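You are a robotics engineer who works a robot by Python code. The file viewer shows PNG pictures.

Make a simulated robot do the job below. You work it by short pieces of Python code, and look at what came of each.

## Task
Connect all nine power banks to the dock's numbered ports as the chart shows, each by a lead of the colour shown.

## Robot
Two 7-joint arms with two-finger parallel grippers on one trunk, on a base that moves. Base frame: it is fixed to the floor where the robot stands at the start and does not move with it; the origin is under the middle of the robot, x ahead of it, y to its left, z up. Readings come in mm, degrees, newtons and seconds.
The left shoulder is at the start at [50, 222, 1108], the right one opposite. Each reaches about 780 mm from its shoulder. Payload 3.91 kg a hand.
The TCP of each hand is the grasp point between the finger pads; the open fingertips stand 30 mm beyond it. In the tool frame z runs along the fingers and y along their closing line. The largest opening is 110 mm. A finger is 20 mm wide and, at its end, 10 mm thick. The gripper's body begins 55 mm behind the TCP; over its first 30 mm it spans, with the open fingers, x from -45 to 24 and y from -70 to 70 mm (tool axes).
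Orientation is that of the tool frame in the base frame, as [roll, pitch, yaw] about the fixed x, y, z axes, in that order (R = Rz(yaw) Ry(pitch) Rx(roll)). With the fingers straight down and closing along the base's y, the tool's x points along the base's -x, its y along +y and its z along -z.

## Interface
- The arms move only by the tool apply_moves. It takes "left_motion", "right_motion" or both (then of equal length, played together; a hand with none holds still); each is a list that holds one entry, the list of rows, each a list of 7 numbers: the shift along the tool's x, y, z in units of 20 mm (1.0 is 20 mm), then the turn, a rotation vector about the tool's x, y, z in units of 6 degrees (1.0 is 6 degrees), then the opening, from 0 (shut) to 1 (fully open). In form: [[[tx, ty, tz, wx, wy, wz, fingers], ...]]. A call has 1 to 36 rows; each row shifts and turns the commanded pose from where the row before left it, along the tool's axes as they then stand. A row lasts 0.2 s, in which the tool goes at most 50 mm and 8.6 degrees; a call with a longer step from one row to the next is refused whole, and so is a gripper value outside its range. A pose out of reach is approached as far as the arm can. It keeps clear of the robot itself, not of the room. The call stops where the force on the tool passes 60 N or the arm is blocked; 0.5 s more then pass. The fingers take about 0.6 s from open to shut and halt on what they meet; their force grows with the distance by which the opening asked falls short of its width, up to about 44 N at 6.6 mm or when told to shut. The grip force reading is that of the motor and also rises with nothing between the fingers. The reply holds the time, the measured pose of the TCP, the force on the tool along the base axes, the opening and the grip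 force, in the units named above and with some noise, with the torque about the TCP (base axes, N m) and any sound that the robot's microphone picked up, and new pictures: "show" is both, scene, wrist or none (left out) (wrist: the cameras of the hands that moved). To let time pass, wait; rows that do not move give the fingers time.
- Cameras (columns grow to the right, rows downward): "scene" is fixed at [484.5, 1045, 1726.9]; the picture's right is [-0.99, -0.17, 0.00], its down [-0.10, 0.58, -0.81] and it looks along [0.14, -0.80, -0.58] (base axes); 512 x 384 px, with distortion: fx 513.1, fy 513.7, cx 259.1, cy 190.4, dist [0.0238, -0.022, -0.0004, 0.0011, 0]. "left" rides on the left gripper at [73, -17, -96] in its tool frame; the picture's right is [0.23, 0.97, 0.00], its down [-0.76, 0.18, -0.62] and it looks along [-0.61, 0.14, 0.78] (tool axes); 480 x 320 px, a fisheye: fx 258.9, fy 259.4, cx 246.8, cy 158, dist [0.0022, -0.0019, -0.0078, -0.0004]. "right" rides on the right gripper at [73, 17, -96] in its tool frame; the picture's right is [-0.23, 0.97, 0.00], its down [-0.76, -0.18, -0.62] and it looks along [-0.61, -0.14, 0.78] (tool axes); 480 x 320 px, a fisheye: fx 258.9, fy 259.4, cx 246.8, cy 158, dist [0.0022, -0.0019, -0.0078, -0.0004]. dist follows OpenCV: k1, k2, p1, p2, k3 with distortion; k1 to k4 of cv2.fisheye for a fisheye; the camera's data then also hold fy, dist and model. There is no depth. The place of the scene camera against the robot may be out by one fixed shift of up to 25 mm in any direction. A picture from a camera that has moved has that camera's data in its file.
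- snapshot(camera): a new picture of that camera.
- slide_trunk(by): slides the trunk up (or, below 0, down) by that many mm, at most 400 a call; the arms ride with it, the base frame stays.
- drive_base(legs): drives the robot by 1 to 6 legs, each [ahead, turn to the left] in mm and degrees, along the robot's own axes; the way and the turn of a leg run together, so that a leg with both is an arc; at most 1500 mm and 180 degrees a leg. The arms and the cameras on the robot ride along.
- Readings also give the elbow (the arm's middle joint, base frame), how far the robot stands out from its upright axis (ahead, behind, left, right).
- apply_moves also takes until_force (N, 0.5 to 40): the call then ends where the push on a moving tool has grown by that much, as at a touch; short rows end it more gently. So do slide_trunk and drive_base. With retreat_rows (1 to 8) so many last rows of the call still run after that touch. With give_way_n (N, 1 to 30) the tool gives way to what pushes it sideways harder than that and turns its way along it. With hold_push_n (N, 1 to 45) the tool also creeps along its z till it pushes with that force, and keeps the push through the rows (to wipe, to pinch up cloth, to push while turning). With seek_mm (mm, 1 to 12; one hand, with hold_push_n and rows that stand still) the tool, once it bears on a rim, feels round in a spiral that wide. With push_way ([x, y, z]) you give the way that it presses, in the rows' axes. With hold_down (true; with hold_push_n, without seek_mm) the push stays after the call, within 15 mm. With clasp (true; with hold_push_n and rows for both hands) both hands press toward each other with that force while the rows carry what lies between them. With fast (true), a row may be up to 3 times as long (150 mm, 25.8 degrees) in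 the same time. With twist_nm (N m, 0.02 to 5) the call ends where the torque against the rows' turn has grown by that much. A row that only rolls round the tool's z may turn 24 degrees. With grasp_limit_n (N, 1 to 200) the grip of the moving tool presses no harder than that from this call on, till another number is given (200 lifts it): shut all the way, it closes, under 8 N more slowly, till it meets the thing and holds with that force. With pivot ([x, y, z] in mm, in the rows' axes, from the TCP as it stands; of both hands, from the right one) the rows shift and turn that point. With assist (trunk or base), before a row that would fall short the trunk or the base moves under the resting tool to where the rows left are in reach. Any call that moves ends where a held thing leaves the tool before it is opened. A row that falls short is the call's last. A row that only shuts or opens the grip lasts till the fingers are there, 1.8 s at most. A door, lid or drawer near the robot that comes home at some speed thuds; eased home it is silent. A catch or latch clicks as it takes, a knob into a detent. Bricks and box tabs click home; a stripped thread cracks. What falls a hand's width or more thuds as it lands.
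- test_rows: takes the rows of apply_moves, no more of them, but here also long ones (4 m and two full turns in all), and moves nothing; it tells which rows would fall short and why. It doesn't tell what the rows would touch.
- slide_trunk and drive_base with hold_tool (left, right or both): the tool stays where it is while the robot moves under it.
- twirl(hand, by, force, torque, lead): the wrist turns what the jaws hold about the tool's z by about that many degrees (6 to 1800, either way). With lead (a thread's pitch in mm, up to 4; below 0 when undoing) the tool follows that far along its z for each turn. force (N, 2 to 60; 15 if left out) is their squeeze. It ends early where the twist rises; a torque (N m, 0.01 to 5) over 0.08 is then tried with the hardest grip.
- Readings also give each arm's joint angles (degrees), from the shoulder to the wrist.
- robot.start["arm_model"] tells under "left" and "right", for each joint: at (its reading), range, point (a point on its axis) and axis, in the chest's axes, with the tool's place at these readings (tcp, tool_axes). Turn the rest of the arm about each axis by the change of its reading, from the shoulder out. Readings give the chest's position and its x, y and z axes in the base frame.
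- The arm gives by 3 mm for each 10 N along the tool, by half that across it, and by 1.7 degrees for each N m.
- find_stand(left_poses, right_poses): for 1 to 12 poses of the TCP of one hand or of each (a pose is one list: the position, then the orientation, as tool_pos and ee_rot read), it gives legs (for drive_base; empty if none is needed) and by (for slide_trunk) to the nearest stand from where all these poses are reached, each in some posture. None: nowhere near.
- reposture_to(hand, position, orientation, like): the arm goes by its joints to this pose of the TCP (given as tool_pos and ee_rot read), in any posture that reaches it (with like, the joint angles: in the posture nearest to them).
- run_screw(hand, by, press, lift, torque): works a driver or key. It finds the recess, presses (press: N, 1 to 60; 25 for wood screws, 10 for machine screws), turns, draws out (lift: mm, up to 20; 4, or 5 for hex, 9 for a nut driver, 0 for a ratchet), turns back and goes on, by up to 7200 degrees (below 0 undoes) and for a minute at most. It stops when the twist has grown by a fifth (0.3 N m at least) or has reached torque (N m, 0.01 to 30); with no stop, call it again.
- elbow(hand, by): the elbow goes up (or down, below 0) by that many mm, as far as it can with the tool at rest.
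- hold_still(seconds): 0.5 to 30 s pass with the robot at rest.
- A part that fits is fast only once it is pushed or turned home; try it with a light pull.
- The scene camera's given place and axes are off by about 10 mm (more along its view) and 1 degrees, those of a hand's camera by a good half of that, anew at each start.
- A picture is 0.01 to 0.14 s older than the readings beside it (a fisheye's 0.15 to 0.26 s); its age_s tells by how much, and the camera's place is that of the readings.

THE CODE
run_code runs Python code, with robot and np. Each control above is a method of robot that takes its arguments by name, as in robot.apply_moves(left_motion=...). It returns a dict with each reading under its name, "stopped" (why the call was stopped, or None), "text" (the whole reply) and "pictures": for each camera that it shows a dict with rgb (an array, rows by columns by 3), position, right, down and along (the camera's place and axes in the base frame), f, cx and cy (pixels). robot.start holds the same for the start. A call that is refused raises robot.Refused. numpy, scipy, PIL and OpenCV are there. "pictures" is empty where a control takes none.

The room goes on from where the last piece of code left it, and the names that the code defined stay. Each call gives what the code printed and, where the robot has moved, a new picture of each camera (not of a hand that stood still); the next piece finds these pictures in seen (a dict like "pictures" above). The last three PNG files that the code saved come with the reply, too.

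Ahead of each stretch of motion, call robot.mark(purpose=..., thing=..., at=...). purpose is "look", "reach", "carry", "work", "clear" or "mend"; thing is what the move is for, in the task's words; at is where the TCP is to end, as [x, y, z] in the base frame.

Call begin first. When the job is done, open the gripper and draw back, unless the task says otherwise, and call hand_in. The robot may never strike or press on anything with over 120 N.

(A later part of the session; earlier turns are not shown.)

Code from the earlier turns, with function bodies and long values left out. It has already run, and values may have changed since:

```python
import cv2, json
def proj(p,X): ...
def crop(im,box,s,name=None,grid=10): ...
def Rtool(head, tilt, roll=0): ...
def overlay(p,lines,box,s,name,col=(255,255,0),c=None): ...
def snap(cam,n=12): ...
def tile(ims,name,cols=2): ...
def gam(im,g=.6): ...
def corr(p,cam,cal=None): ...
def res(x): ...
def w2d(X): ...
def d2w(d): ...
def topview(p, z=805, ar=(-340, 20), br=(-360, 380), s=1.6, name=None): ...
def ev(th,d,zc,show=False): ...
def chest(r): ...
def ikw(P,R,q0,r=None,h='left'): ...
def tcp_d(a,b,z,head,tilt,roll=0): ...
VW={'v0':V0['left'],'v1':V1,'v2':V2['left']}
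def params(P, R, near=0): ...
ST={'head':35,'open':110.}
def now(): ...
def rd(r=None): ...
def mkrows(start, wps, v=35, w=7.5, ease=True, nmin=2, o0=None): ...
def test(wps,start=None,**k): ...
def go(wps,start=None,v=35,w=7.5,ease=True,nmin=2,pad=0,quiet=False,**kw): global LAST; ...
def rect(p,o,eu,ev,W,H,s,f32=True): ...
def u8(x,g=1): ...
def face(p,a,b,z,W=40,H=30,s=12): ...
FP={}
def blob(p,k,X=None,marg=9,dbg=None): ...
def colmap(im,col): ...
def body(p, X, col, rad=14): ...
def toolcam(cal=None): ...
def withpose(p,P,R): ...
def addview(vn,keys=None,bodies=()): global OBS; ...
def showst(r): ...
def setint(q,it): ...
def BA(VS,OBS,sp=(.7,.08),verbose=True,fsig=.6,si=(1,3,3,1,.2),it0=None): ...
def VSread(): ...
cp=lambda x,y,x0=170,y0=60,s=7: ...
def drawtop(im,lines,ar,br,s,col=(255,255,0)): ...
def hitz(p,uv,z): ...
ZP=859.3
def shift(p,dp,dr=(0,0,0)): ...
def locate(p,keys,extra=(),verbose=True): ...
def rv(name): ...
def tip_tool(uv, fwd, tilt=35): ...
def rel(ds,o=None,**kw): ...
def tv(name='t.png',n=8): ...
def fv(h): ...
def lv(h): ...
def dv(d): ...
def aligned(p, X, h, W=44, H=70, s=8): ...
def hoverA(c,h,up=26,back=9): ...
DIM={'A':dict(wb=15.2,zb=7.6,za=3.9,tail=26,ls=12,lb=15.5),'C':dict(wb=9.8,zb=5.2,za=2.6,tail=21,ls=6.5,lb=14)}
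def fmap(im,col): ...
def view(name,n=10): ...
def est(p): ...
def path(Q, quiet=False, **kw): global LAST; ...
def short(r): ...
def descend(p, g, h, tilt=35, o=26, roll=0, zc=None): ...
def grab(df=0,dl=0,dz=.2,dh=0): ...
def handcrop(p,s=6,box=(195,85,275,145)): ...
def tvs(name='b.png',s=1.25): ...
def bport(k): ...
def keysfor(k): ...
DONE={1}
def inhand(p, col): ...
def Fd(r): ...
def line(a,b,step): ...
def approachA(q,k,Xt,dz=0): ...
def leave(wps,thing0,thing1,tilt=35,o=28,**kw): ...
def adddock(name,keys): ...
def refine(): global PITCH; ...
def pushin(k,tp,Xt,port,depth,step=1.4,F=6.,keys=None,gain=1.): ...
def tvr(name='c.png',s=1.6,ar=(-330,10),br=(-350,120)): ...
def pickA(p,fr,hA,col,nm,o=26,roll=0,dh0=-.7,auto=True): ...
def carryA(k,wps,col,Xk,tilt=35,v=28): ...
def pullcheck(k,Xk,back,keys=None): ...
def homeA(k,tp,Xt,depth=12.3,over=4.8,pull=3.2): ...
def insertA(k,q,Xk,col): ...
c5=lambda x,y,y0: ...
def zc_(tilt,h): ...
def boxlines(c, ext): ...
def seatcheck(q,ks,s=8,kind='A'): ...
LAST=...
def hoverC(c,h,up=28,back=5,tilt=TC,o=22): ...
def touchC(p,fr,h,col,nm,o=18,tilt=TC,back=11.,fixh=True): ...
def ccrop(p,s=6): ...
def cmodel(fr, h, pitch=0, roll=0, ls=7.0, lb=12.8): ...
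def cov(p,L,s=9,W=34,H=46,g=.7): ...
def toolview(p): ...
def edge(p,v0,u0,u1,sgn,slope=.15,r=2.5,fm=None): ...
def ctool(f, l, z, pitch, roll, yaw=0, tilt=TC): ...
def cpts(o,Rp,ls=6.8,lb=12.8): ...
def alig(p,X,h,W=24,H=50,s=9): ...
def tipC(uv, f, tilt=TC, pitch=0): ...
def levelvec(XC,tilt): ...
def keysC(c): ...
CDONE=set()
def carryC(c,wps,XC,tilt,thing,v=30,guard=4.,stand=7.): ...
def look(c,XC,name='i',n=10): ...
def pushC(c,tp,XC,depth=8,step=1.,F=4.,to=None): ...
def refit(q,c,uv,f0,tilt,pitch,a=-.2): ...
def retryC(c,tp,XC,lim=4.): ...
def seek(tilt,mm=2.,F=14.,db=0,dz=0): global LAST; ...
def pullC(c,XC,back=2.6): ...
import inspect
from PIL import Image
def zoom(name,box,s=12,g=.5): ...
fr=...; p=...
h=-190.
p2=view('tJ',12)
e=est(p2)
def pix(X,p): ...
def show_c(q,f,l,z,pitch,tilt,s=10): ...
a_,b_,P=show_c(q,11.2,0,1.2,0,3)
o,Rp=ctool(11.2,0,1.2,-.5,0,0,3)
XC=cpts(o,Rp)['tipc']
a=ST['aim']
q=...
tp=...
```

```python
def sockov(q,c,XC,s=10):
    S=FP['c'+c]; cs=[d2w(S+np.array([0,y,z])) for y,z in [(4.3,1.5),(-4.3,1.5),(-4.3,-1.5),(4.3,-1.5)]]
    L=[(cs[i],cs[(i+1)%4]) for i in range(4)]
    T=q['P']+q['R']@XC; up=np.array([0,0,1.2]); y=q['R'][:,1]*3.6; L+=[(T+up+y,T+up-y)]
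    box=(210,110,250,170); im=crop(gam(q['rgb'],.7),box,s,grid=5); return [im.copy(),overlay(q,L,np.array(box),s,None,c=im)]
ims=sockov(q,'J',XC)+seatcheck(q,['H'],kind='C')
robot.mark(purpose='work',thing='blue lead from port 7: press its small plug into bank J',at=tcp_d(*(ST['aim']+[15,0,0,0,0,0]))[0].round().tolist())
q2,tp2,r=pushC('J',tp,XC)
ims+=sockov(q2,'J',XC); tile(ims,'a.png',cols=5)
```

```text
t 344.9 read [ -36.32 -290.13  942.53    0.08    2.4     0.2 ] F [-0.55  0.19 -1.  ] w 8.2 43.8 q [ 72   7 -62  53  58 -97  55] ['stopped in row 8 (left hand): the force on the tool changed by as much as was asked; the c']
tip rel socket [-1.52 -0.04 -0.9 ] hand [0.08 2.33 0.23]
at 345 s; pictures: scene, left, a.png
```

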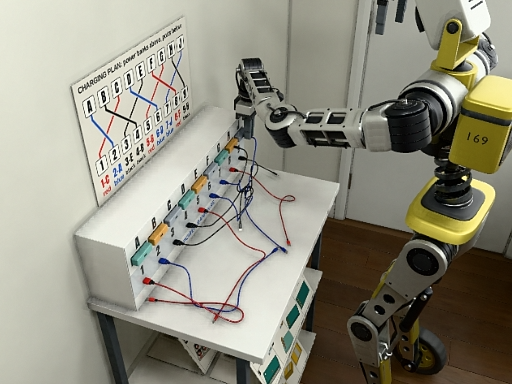

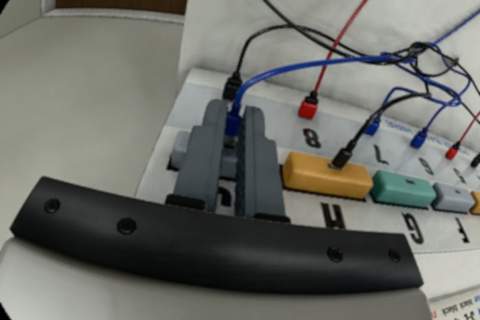

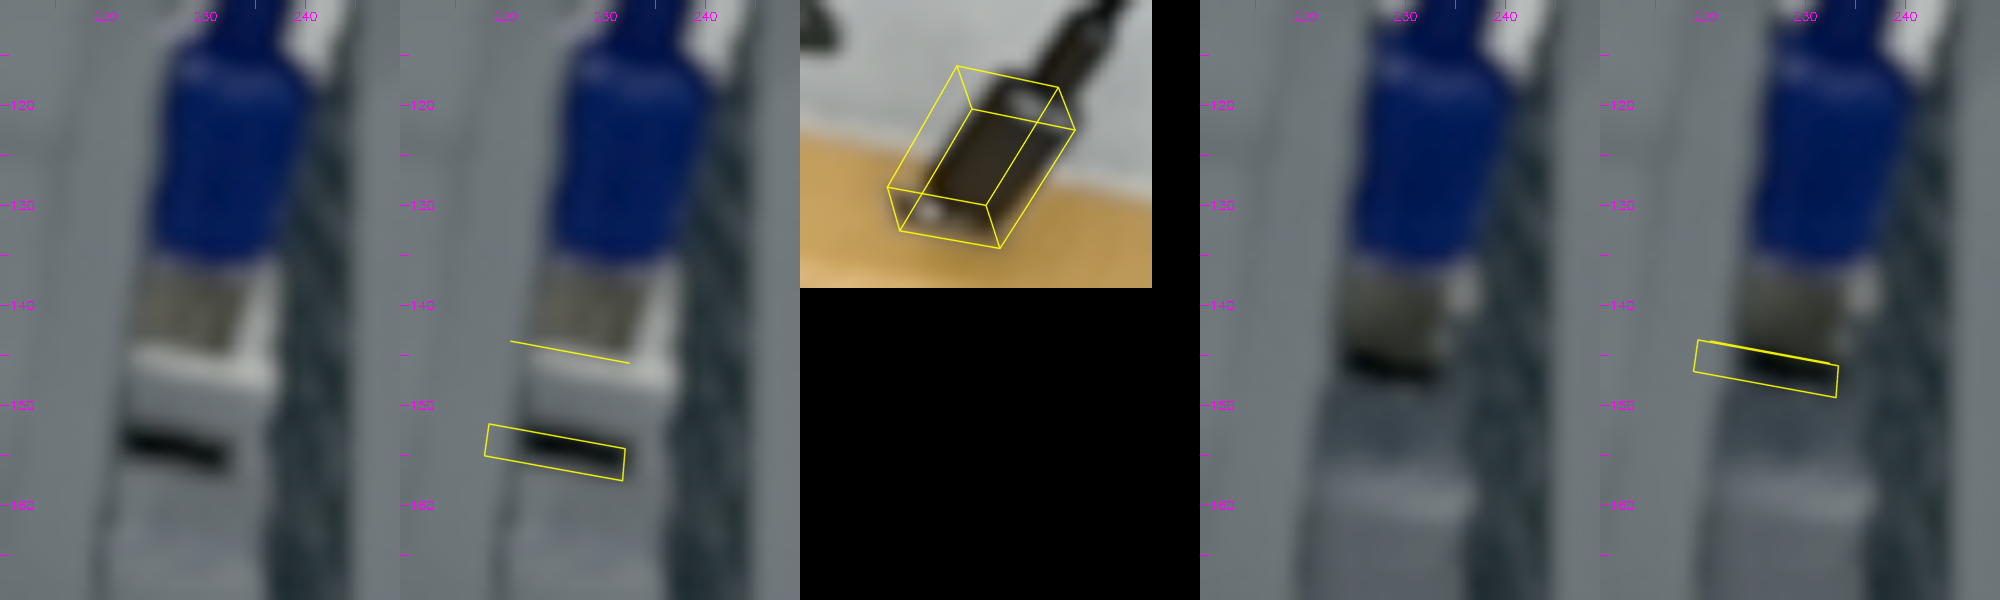

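```python
CAMT=q2['R'].T@(np.array(q2['position'])-q2['P']); print(CAMT)
ray=(XC-CAMT)/np.linalg.norm(XC-CAMT)
def ext(X,d): return X+(X-CAMT)/np.linalg.norm(X-CAMT)*d
XC0=XC.copy(); XC=ext(XC0,2.2); tp=w2d(q2['P']+q2['R']@XC)-FP['cJ']; print(tp, ST['aim'], rd())
q3,tp3,r=retryC('J',tp,XC,lim=6.)
print(r['text'][-300:])
tile(sockov(q3,'J',XC),'a.png')
```

```text
[ 72.9   -8.54 -94.76]
[-0.15  0.09 -2.62] [ -35.37 -289.25  943.86    0.      2.5     0.  ] [ -36.32 -290.13  942.53    0.08    2.4     0.2 ]
tip rel socket [-0.41  0.86 -0.69] hand [0.07 2.34 0.22]
t 348.2 read [ -34.96 -290.09  944.22   -0.02    2.3     0.1 ] F [-1.29  1.26 -3.4 ] w 8.2 43.6 q [ 72   7 -62  52  58 -97  54] ['stopped in row 8 (left hand): the force on the tool changed by as much as was asked; the c']
tip rel socket [ 1.47 -0.57 -0.67] hand [0.04 2.29 0.19]
0, 313.0, 436.0]
chest position: [184.6, -96.3, 1213.4]
chest axes: [[0.8869, -0.4619, -0.0001], [0.4619, 0.8869, 0.0], [0.0001, 0.0, 1.0]]
stopped in row 8 (left hand): the force on the tool changed by as much as was asked; the commanded pose now lies on the row's line, as far along as the tool got
at 348 s; pictures: scene, a.png
```

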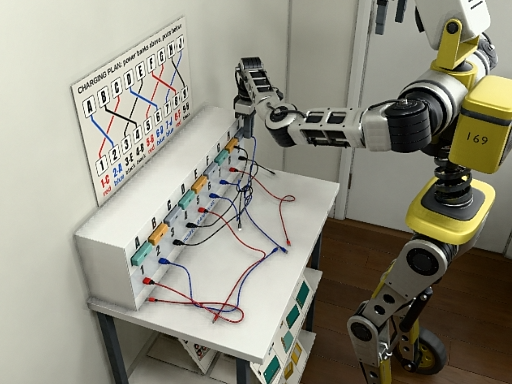

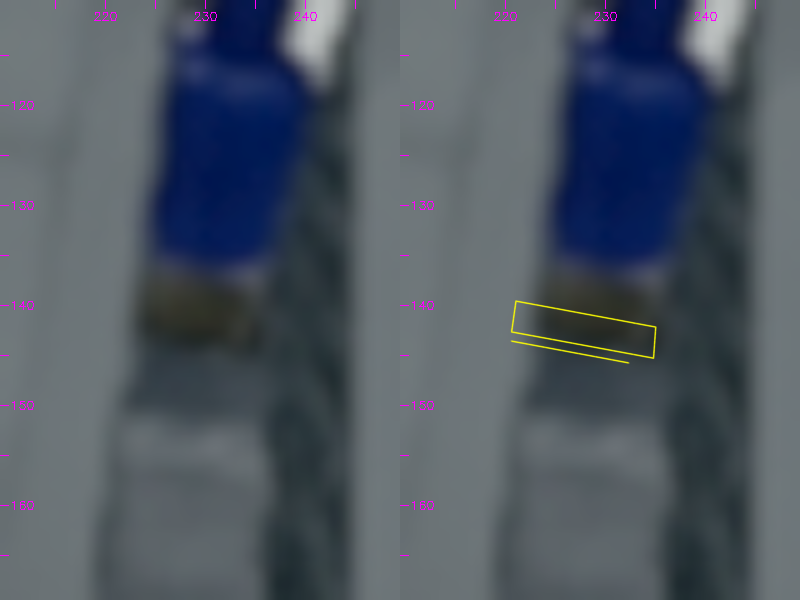

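```python
r=seek(2.3,1.5,14.,dz=-.8); ST['aim']=rd()
q4,tp4=look('J',XC); tile(sockov(q4,'J',XC),'a.png')
```

```text
t 365.5 read [ -32.55 -288.44  943.91   -0.12    1.7     0.2 ] F [-7.44 -1.08 -3.6 ] w 8.2 43.7 q [ 72   5 -60  50  56 -98  52] []
['the left tool went since the first touch: [2.4, -0.4, 0.1]']
tip rel socket [ 3.43 -0.49 -0.34] hand [-0.16  1.68  0.25]
at 366 s; pictures: scene, a.png
```

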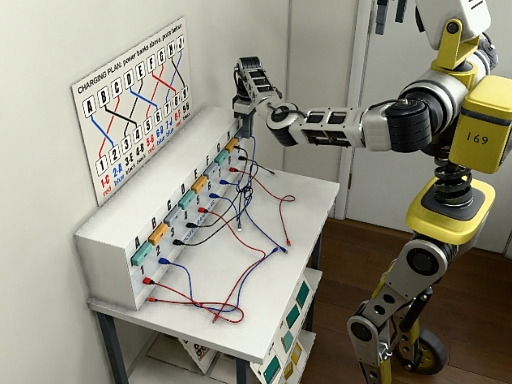

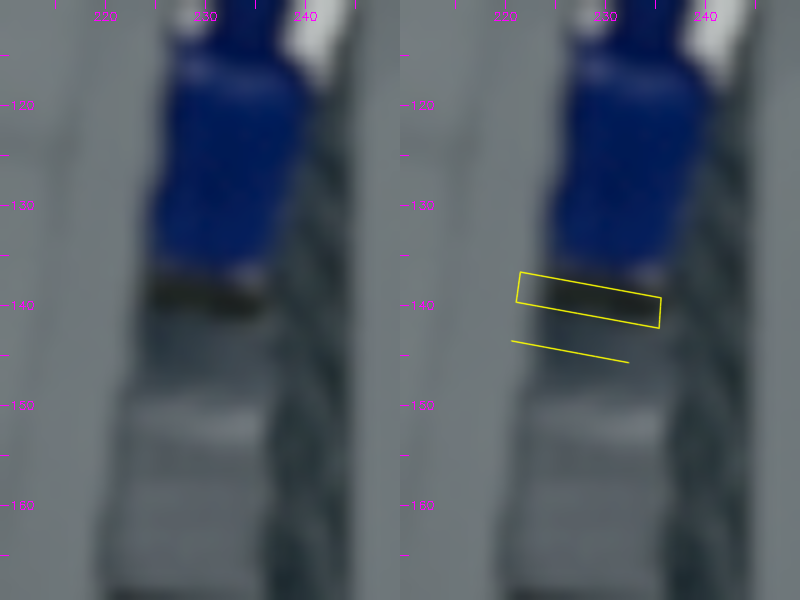

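```python
def pushon(tilt,F=14.,db=0,dz=0,n=5):
    global LAST
    t=np.radians(tilt); R=Rtool(0,tilt); s=R.T@np.array([0,db,dz])/20
    rows=[[float(s[0]),float(s[1]),float(s[2]),0.,0.,0.,0.]]+[[0.]*7]*n
    r=robot.apply_moves(left_motion=[rows],hold_push_n=F,push_way=[-float(np.cos(t)),0.,float(np.sin(t))],show='wrist'); LAST=r
    short(r); ST['aim']=rd(); return r
print(Rtool(0,2.3).round(2))
r=pushon(2.3,14.,db=-.15,dz=-1.0)
q4,tp4=look('J',XC); tile(sockov(q4,'J',XC),'a.png')
```

```text
[[-1.    0.    0.04]
 [ 0.    1.    0.  ]
 [-0.04  0.   -1.  ]]
t 367.0 read [ -28.83 -288.54  944.61   -0.22    1.5     0.4 ] F [-13.49   2.33  -0.8 ] w 8.2 43.4 q [ 72   4 -60  48  56 -97  51] ['heard: snap']
tip rel socket [ 6.72  0.18 -0.84] hand [-0.19  1.44  0.41]
at 367 s; pictures: scene, left, a.png
```

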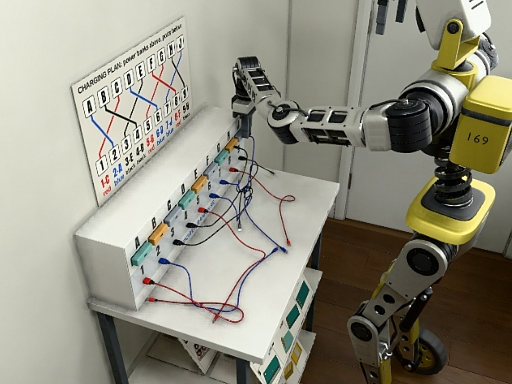

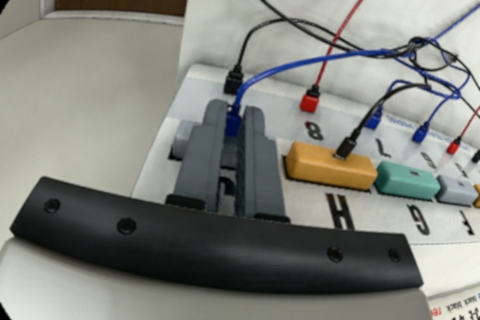

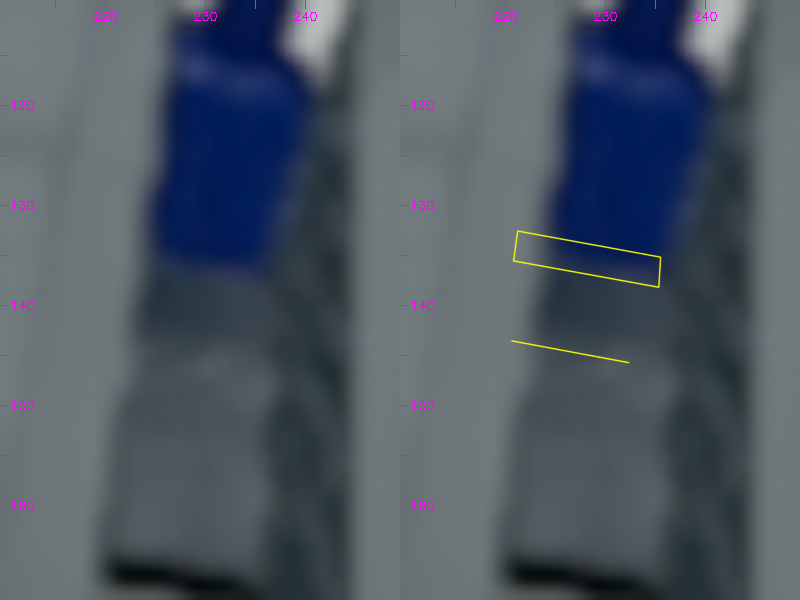

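```python
XC=ext(XC0,1.3)
q5,tp5=pullC('J',XC)
tvs('b.png',s=1.6); tvr('c.png',s=2.5,ar=(-300,10),br=(-350,150))
Image.fromarray(gam(q5['rgb'],.6)[0:180,200:480]).resize((1400,900),Image.BICUBIC).save('a.png')
```

```text
t 367.7 read [ -28.8  -288.56  944.42   -0.12    2.2     0.1 ] F [-6.54 -0.99 -2.  ] w 8.2 44.0 q [ 72   5 -60  50  56 -97  52] []
tip rel socket [6.35 0.13 0.18] hand [-0.15  2.12  0.1 ]
at 368 s; pictures: scene, b.png, c.png, a.png
```

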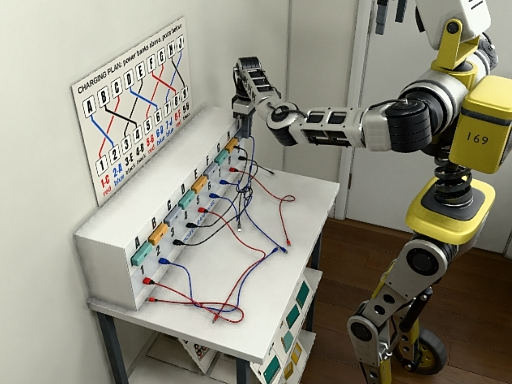

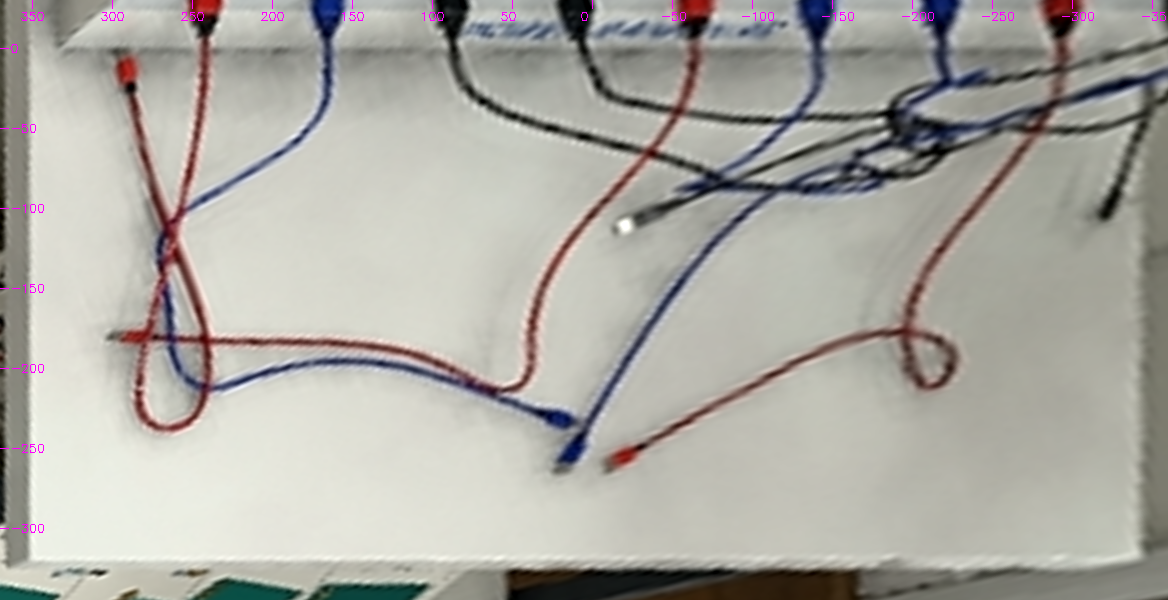

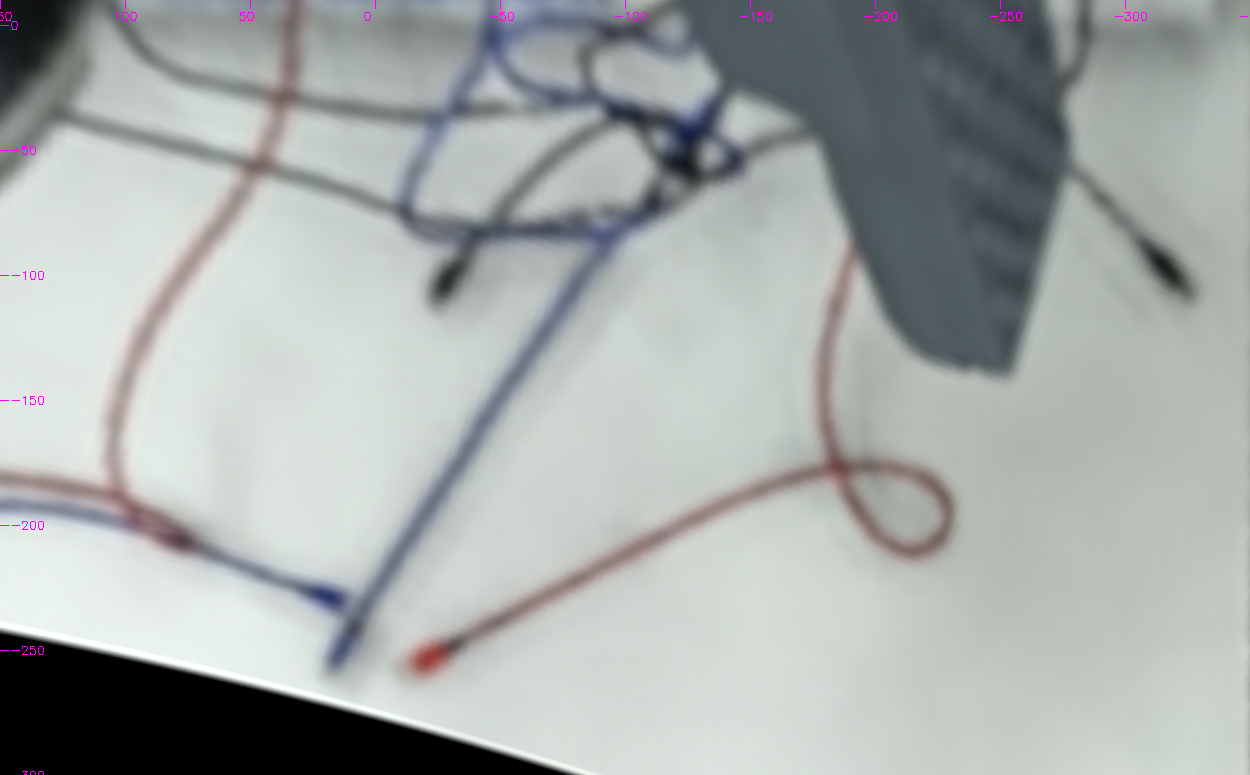

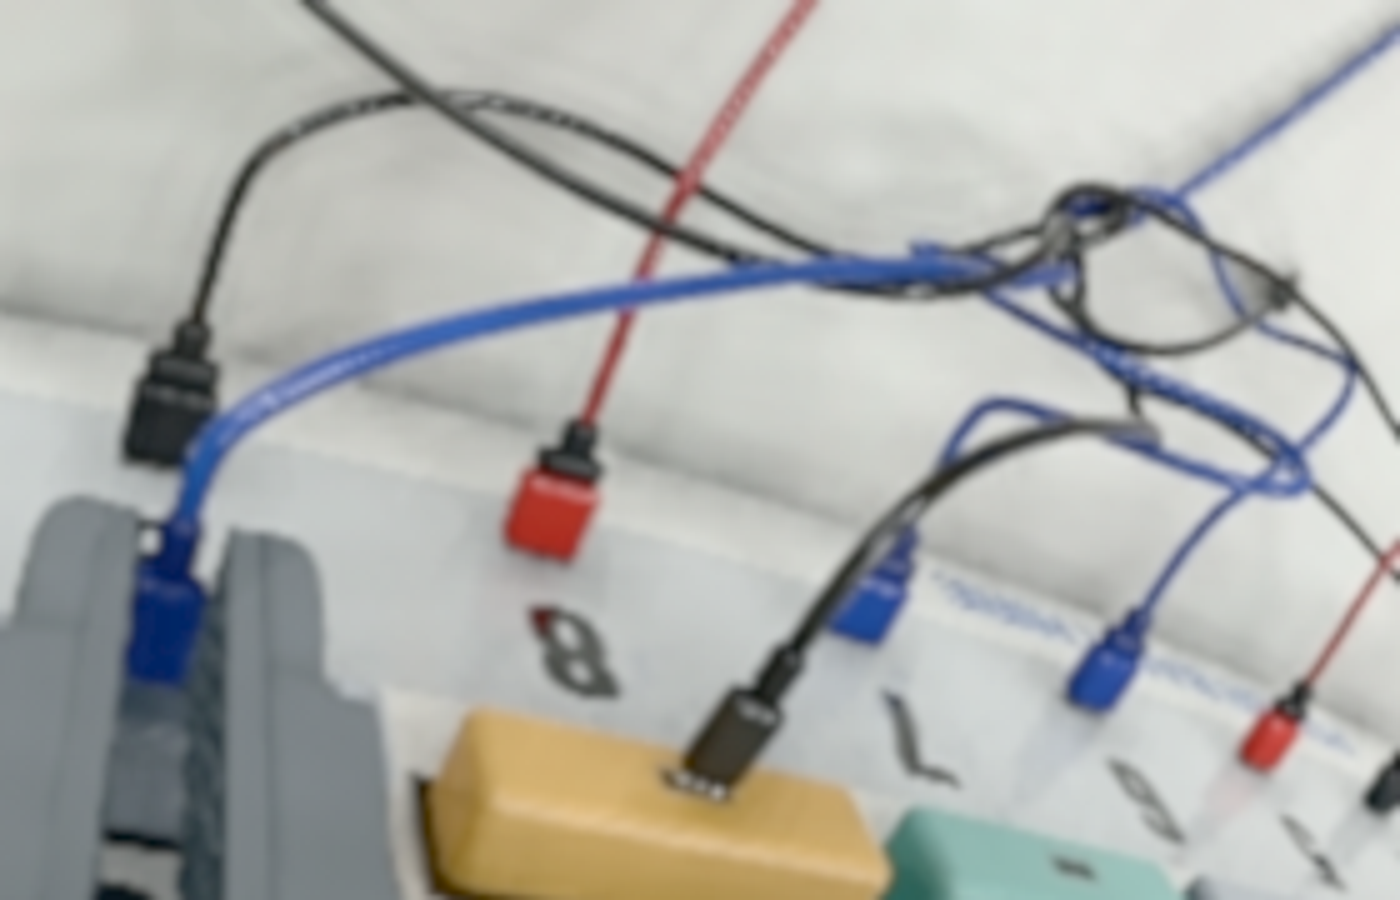

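```python
q5,tp5=pullC('J',XC,back=3.9)
```

```text
t 368.6 read [ -28.42 -288.85  944.24    0.08    2.8     0.1 ] F [ 1.88 -3.07 -1.7 ] w 8.2 43.6 q [ 72   6 -60  51  56 -97  53] []
tip rel socket [ 6.31 -0.15  0.03] hand [0.04 2.73 0.1 ]
at 369 s; pictures: scene
```

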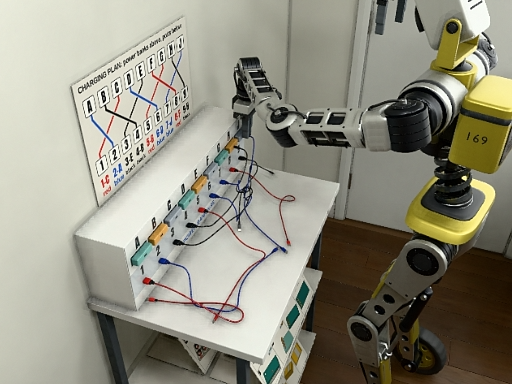

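```python
CDONE.add('J'); ST['aim']=rd()+[-.9,-1.,.5,0,0,0]; ST['pull']=.9
print('shoulder',w2d(np.array([184.6,-96.3,1213.4])+50*np.array([.8869,-.4619,0])+222*np.array([.4619,.8869,0])), d2w([-380,500,840]))
r=leave([(-70,-240,985,0,0,0,40),(-105,-130,965,0,-8,0,70),(-110,-75,955,0,-10,0,80)],'blue lead in bank J','large plug of the black lead in port 3',tilt=3,o=20)
p=view('knot5',20); Image.fromarray(gam(p['rgb'],.6)[0:200,20:400]).resize((1520,800),Image.BICUBIC).save('a.png')
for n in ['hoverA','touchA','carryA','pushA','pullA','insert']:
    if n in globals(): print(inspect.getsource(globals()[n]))
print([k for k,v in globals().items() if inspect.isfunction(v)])
```

```text
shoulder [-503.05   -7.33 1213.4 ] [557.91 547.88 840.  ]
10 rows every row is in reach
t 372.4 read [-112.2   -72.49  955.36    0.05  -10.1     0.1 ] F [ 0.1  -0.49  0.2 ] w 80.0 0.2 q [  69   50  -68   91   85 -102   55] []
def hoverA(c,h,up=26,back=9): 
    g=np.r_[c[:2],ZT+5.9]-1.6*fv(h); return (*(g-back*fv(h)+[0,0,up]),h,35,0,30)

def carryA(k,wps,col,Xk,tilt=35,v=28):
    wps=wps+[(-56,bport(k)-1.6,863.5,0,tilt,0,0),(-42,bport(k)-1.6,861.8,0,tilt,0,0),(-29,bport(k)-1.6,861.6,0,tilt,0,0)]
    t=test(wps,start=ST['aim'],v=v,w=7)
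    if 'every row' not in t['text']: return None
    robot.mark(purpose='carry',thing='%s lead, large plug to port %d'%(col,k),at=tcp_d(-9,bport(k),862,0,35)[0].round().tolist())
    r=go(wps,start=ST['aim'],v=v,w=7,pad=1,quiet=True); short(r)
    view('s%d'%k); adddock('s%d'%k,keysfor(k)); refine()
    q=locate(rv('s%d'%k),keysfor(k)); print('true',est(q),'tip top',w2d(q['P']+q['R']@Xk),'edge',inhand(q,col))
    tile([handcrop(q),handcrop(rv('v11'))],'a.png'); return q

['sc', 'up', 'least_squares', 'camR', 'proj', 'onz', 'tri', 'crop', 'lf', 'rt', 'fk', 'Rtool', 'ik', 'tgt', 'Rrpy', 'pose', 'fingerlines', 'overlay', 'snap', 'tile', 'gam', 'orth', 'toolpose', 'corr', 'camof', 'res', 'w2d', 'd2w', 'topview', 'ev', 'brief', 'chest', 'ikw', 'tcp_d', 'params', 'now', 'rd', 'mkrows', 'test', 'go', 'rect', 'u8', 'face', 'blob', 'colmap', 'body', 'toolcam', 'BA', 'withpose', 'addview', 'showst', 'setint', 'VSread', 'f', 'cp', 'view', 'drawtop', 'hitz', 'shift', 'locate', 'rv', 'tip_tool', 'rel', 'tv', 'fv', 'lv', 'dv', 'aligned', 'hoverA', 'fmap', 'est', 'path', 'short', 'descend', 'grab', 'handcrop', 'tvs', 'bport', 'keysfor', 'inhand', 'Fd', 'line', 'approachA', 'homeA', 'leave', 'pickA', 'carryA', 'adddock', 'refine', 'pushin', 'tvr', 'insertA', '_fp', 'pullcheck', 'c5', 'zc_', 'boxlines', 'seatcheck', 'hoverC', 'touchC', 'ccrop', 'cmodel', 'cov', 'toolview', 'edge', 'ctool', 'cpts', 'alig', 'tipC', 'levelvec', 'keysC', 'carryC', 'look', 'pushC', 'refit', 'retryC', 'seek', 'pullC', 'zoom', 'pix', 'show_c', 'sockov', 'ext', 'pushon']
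at 372 s; pictures: scene, left, a.png
```

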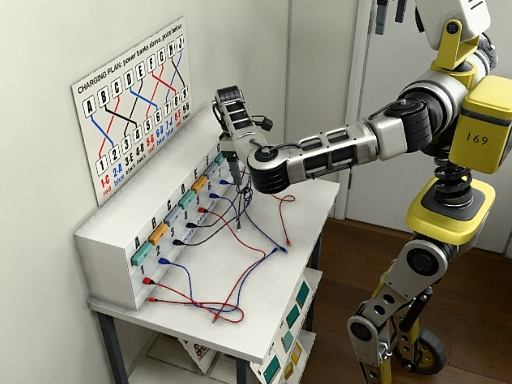

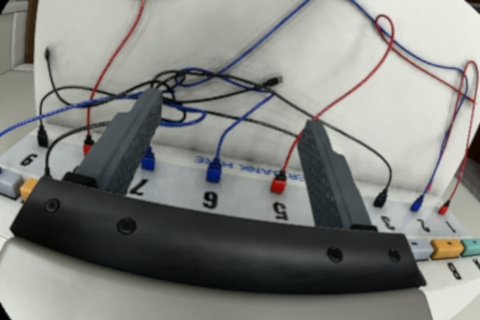

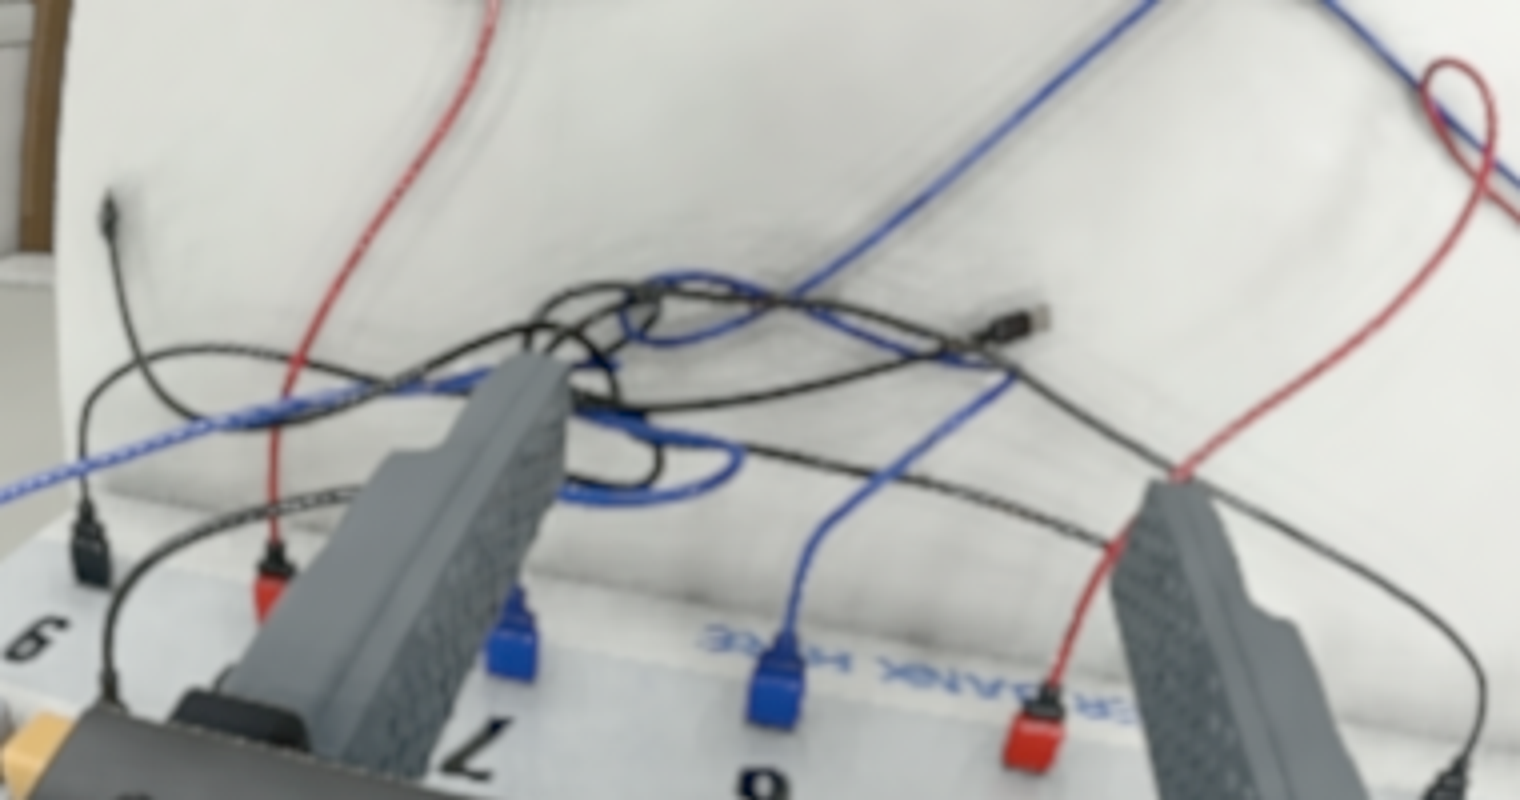

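```python
print(DONE, ZP, DIM)
for k in ['s3','s4','s8']:
    if k in VW: print(k, params(rv(k)['P'],rv(k)['R'],0))
```

```text
{1, 2, 3, 4, 5, 6, 7, 8, 9} 859.3 {'A': {'wb': 15.2, 'zb': 7.6, 'za': 3.9, 'tail': 26, 'ls': 12, 'lb': 15.5}, 'C': {'wb': 9.8, 'zb': 5.2, 'za': 2.6, 'tail': 21, 'ls': 6.5, 'lb': 14}}
s3 [-35.45 141.71 862.44   0.03  37.03   0.12]
s4 [-27.47  69.81 863.07   0.1   35.12   0.22]
s8 [ -28.82 -216.94  861.21    0.18   35.19   -0.07]
at 372 s; pictures: none, as the robot has not moved
```

```python
s35,c35=np.sin(np.radians(35)),np.cos(np.radians(35))
def overA(k,d=30): return (-10.8-d*s35,bport(k)-1.2,857.5+d*c35,0,35,0,28)
wps=[(-95,40,935,0,15,0,50),(-55,125,912,0,33,0,30),overA(3)]
t=test(wps,start=ST['aim'])
robot.mark(purpose='mend',thing='black lead in port 3: take its large plug to draw the lead out of the tangle',at=tcp_d(*wps[-1][:6])[0].round().tolist())
r=go(wps,start=ST['aim'],pad=1,quiet=True); short(r); print(r['left_elbow'])
q=locate(view('u3',12),['n1','n2','n4','n5','cB','cD','cA','cE']); print(est(q), ST['aim'])
tile(seatcheck(q,[2,3,4])+[cv2.resize(q['rgb'],(432,288))],'a.png',cols=4)
```

```text
9 rows every row is in reach
t 375.0 read [-30.38 146.59 882.74  -0.09  34.7   -0.08] F [-0.25 -0.26 -0.4 ] w 27.8 0.0 q [ 45  84 -71  99  53 -39  49] []
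[500.3, 320.8, 1185.0]
locate ['n1', 'n2', 'n4', 'n5'] dp [-0.24  2.45  0.18] [-0.08  0.02  0.08] res [ 0.14 -0.15 -0.04  0.01 -0.1   0.08  0.13  0.06]
[-30.49 147.91 882.86   0.02  34.64  -0.16] [-28.01 142.95 882.07   0.    35.     0.  ]
at 375 s; pictures: scene, left, a.png
```

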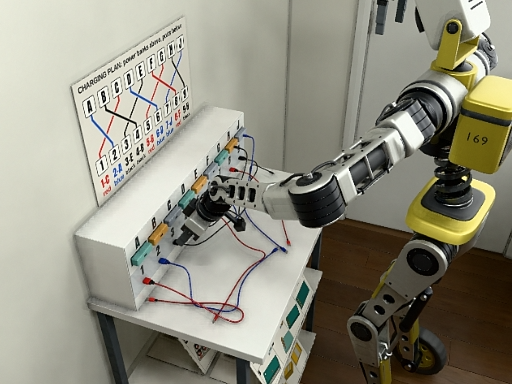

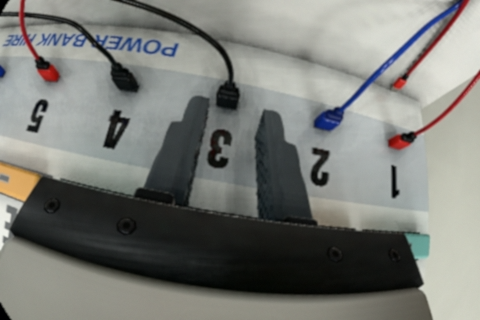

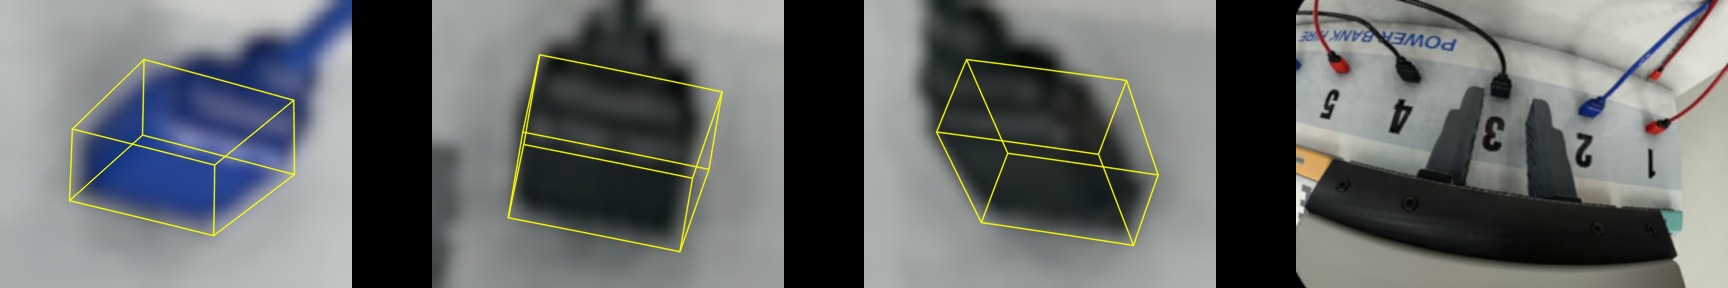

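```python
def gripA(k,q):
    e=est(q); ST['aim']=np.r_[e[:3],0,35,0]; a=ST['aim'].copy()
    m=np.array([-10.8-14*s35,bport(k)-.6,857.3+14*c35,0,35,0]); z=np.array([-10.6,bport(k)-.6,857.3,0,35,0])
    r=path([(*x,25) for x in line(a,m,7)+line(m,z,4)]+[(*z,20),(*z,0),(*z,0)],until_force=12.)
    g=locate(view('ga%d'%k,12),keysfor(k)); print('seated hand',est(g)); return g
g3=gripA(3,q); SEAT={3:est(g3)}
tile([handcrop(g3)],'a.png',1)
```

```text
t 377.8 read [ -9.58 141.59 856.25   0.13  34.4    0.08] F [-0.5   2.35 -0.2 ] w 14.8 43.8 q [ 45  78 -71  92  52 -38  48] []
locate ['n1', 'n2', 'n4'] dp [-0.86  2.5  -0.27] [-0.1   0.02  0.03] res [ 0.04 -0.15  0.02 -0.01 -0.01  0.12]
seated hand [-11.06 143.48 855.9    0.18  34.38   0.01]
at 378 s; pictures: scene, left, a.png
```

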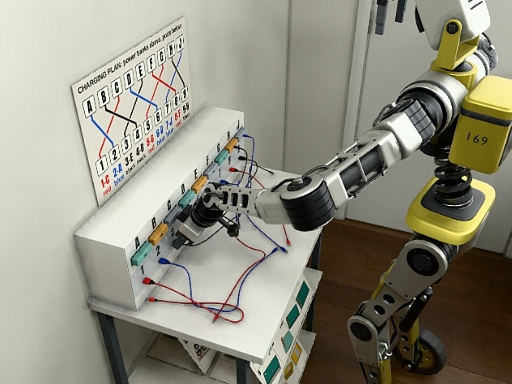

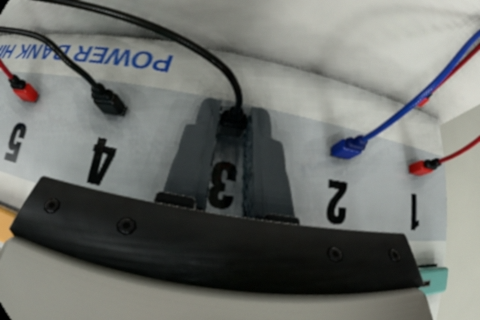

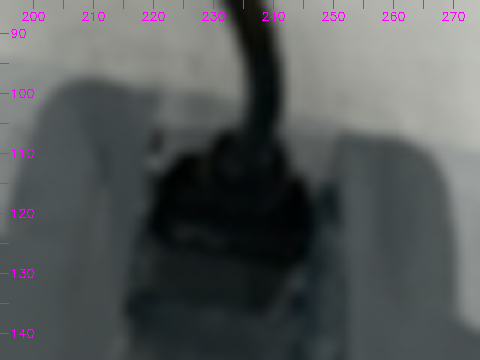

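```python
ST['aim']=np.r_[SEAT[3][:3],0,35,0]
wps=[(-85,170,868,15,33,0,0),(-165,255,872,55,30,0,0),(-270,370,865,85,28,0,0)]
t=test([(-34,143.5,856,0,35,0,0)]+wps+[(-350,460,855,90,28,0,0)],start=ST['aim'])
robot.mark(purpose='mend',thing='black lead of port 3: draw it out of the tangle',at=tcp_d(*wps[-1][:6])[0].round().tolist())
a=ST['aim'].copy(); z=a.copy(); z[0]-=24
r=path([(*x,0) for x in line(a,z,3)],until_force=35.)
if not r['stopped'] and 'every row' in t['text']:
    qq=view('out3',8); tile([handcrop(qq)],'a.png',1)
    r=go(wps,start=ST['aim'],v=25,w=7,pad=1,quiet=True,until_force=4.); short(r)
tvs('b.png',s=1.6); tvr('c.png',s=2.5,ar=(-300,10),br=(-350,150))
```

```text
18 rows every row is in reach
t 379.9 read [-33.64 141.31 856.58  -0.09  34.5   -0.08] F [-0.57 -0.22  0.2 ] w 14.8 44.3 q [ 42  82 -71  98  48 -37  54] ['heard: pop']
t 392.6 read [-258.16  353.82  869.81   83.32   28.      0.09] F [ 0.79 -3.21  0.5 ] w 14.8 44.4 q [ 38 108 -84 107  57 -54 122] ['stopped in row 16 (left hand): the force on the tool changed by as much as was asked; the ']
at 393 s; pictures: scene, left, a.png, b.png, c.png
```

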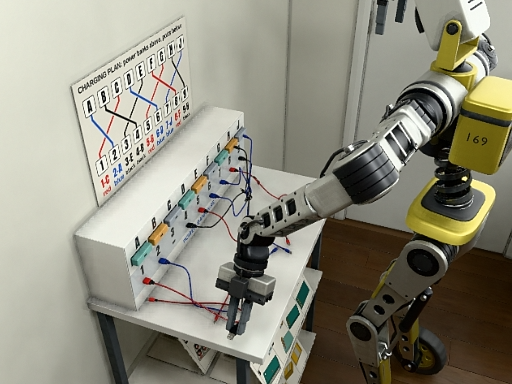

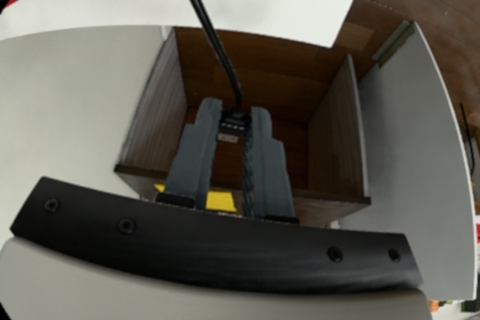

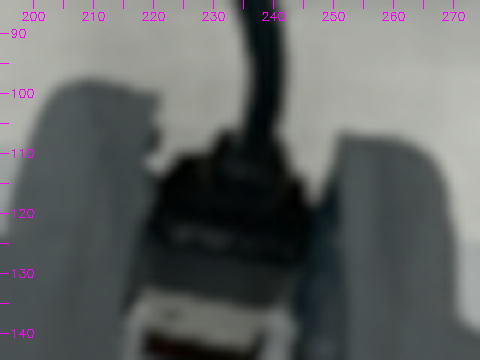

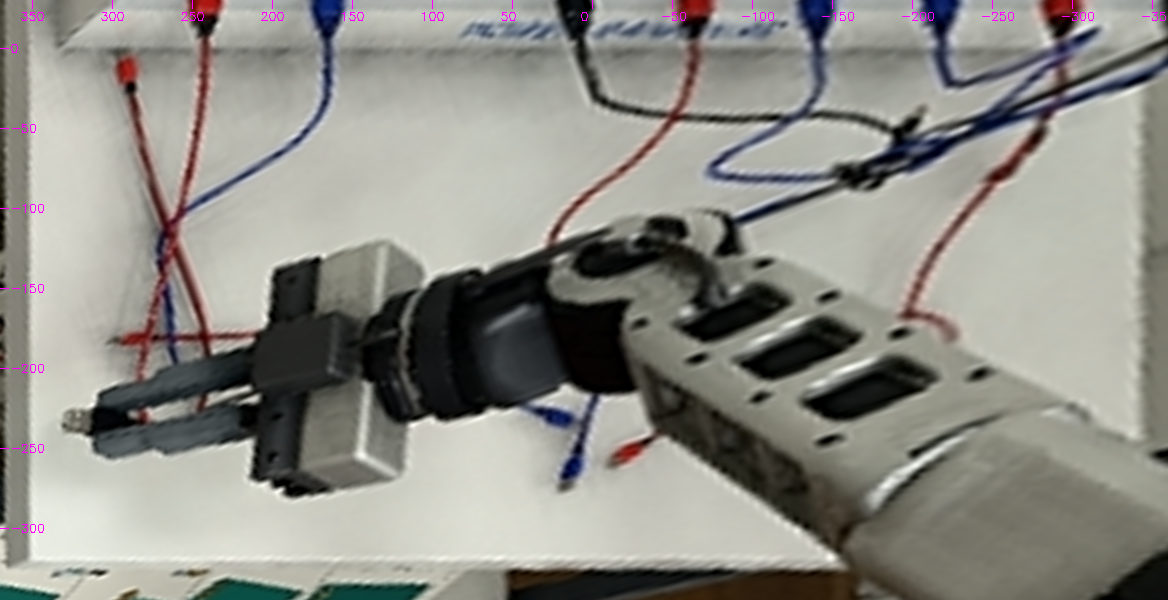

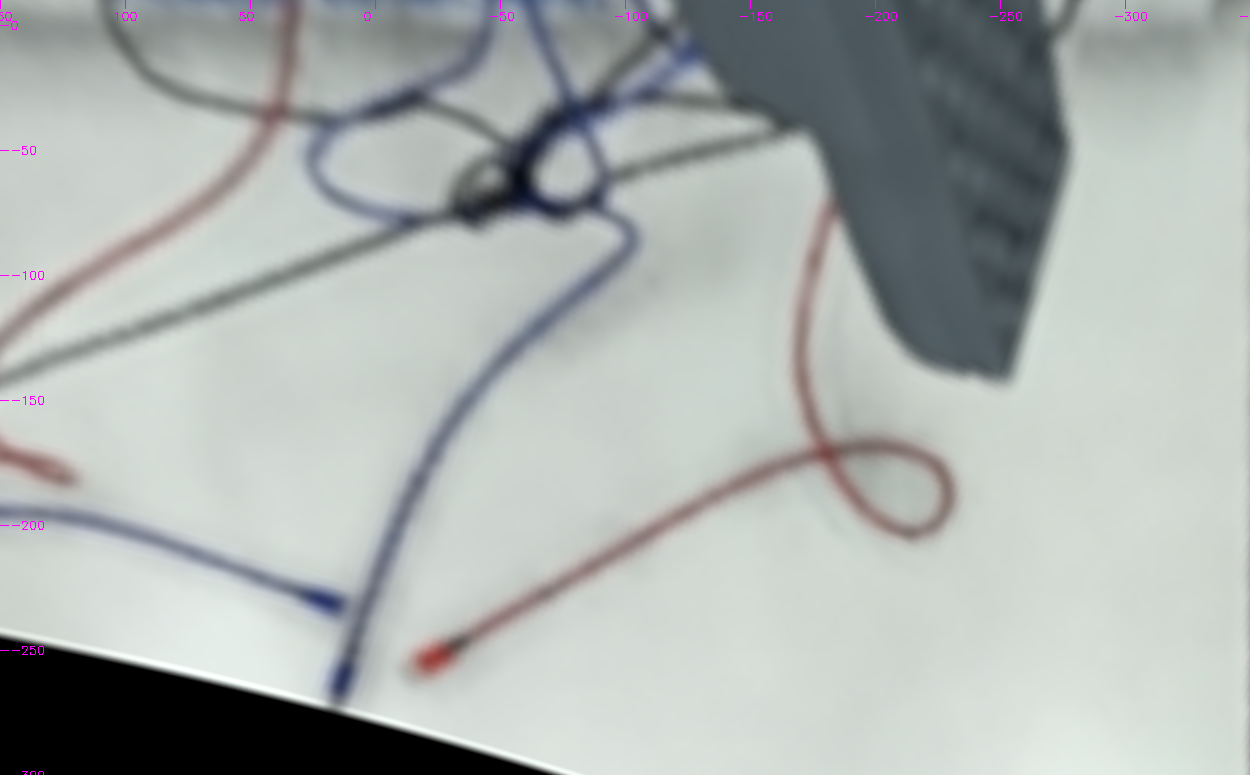

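```python
ST['aim']=rd()
ps=corr(snap('scene',16),'scene'); pr=corr(snap('right',16),'right')
K=d2w([-80,-80,885]); cs=proj(ps,K)[0]; cr=proj(pr,K)[0]; print(cs,cr,w2d(pr['position']))
def zz(p,c,W,H,s,g=.7):
    x0=int(c[0]-W/2);y0=int(c[1]-H/2); im=gam(p['rgb'],g); c=cv2.resize(im[max(y0,0):y0+H,max(x0,0):x0+W],None,fx=s,fy=s,interpolation=cv2.INTER_LANCZOS4)
    b=cv2.GaussianBlur(c,(0,0),s*1.2); return np.clip(c*1.9-b*.9,0,255).astype(np.uint8)
Image.fromarray(zz(ps,cs,80,90,11)).save('a.png'); Image.fromarray(zz(pr,cr,110,90,11)).save('b.png')
qq=view('x3',8); tile([handcrop(rv('out3')),handcrop(qq)],'c.png')
```

```text
[236.17 191.54] [410.88  88.51] [-452.87 -350.14 1412.48]
at 393 s; pictures: a.png, b.png, c.png
```

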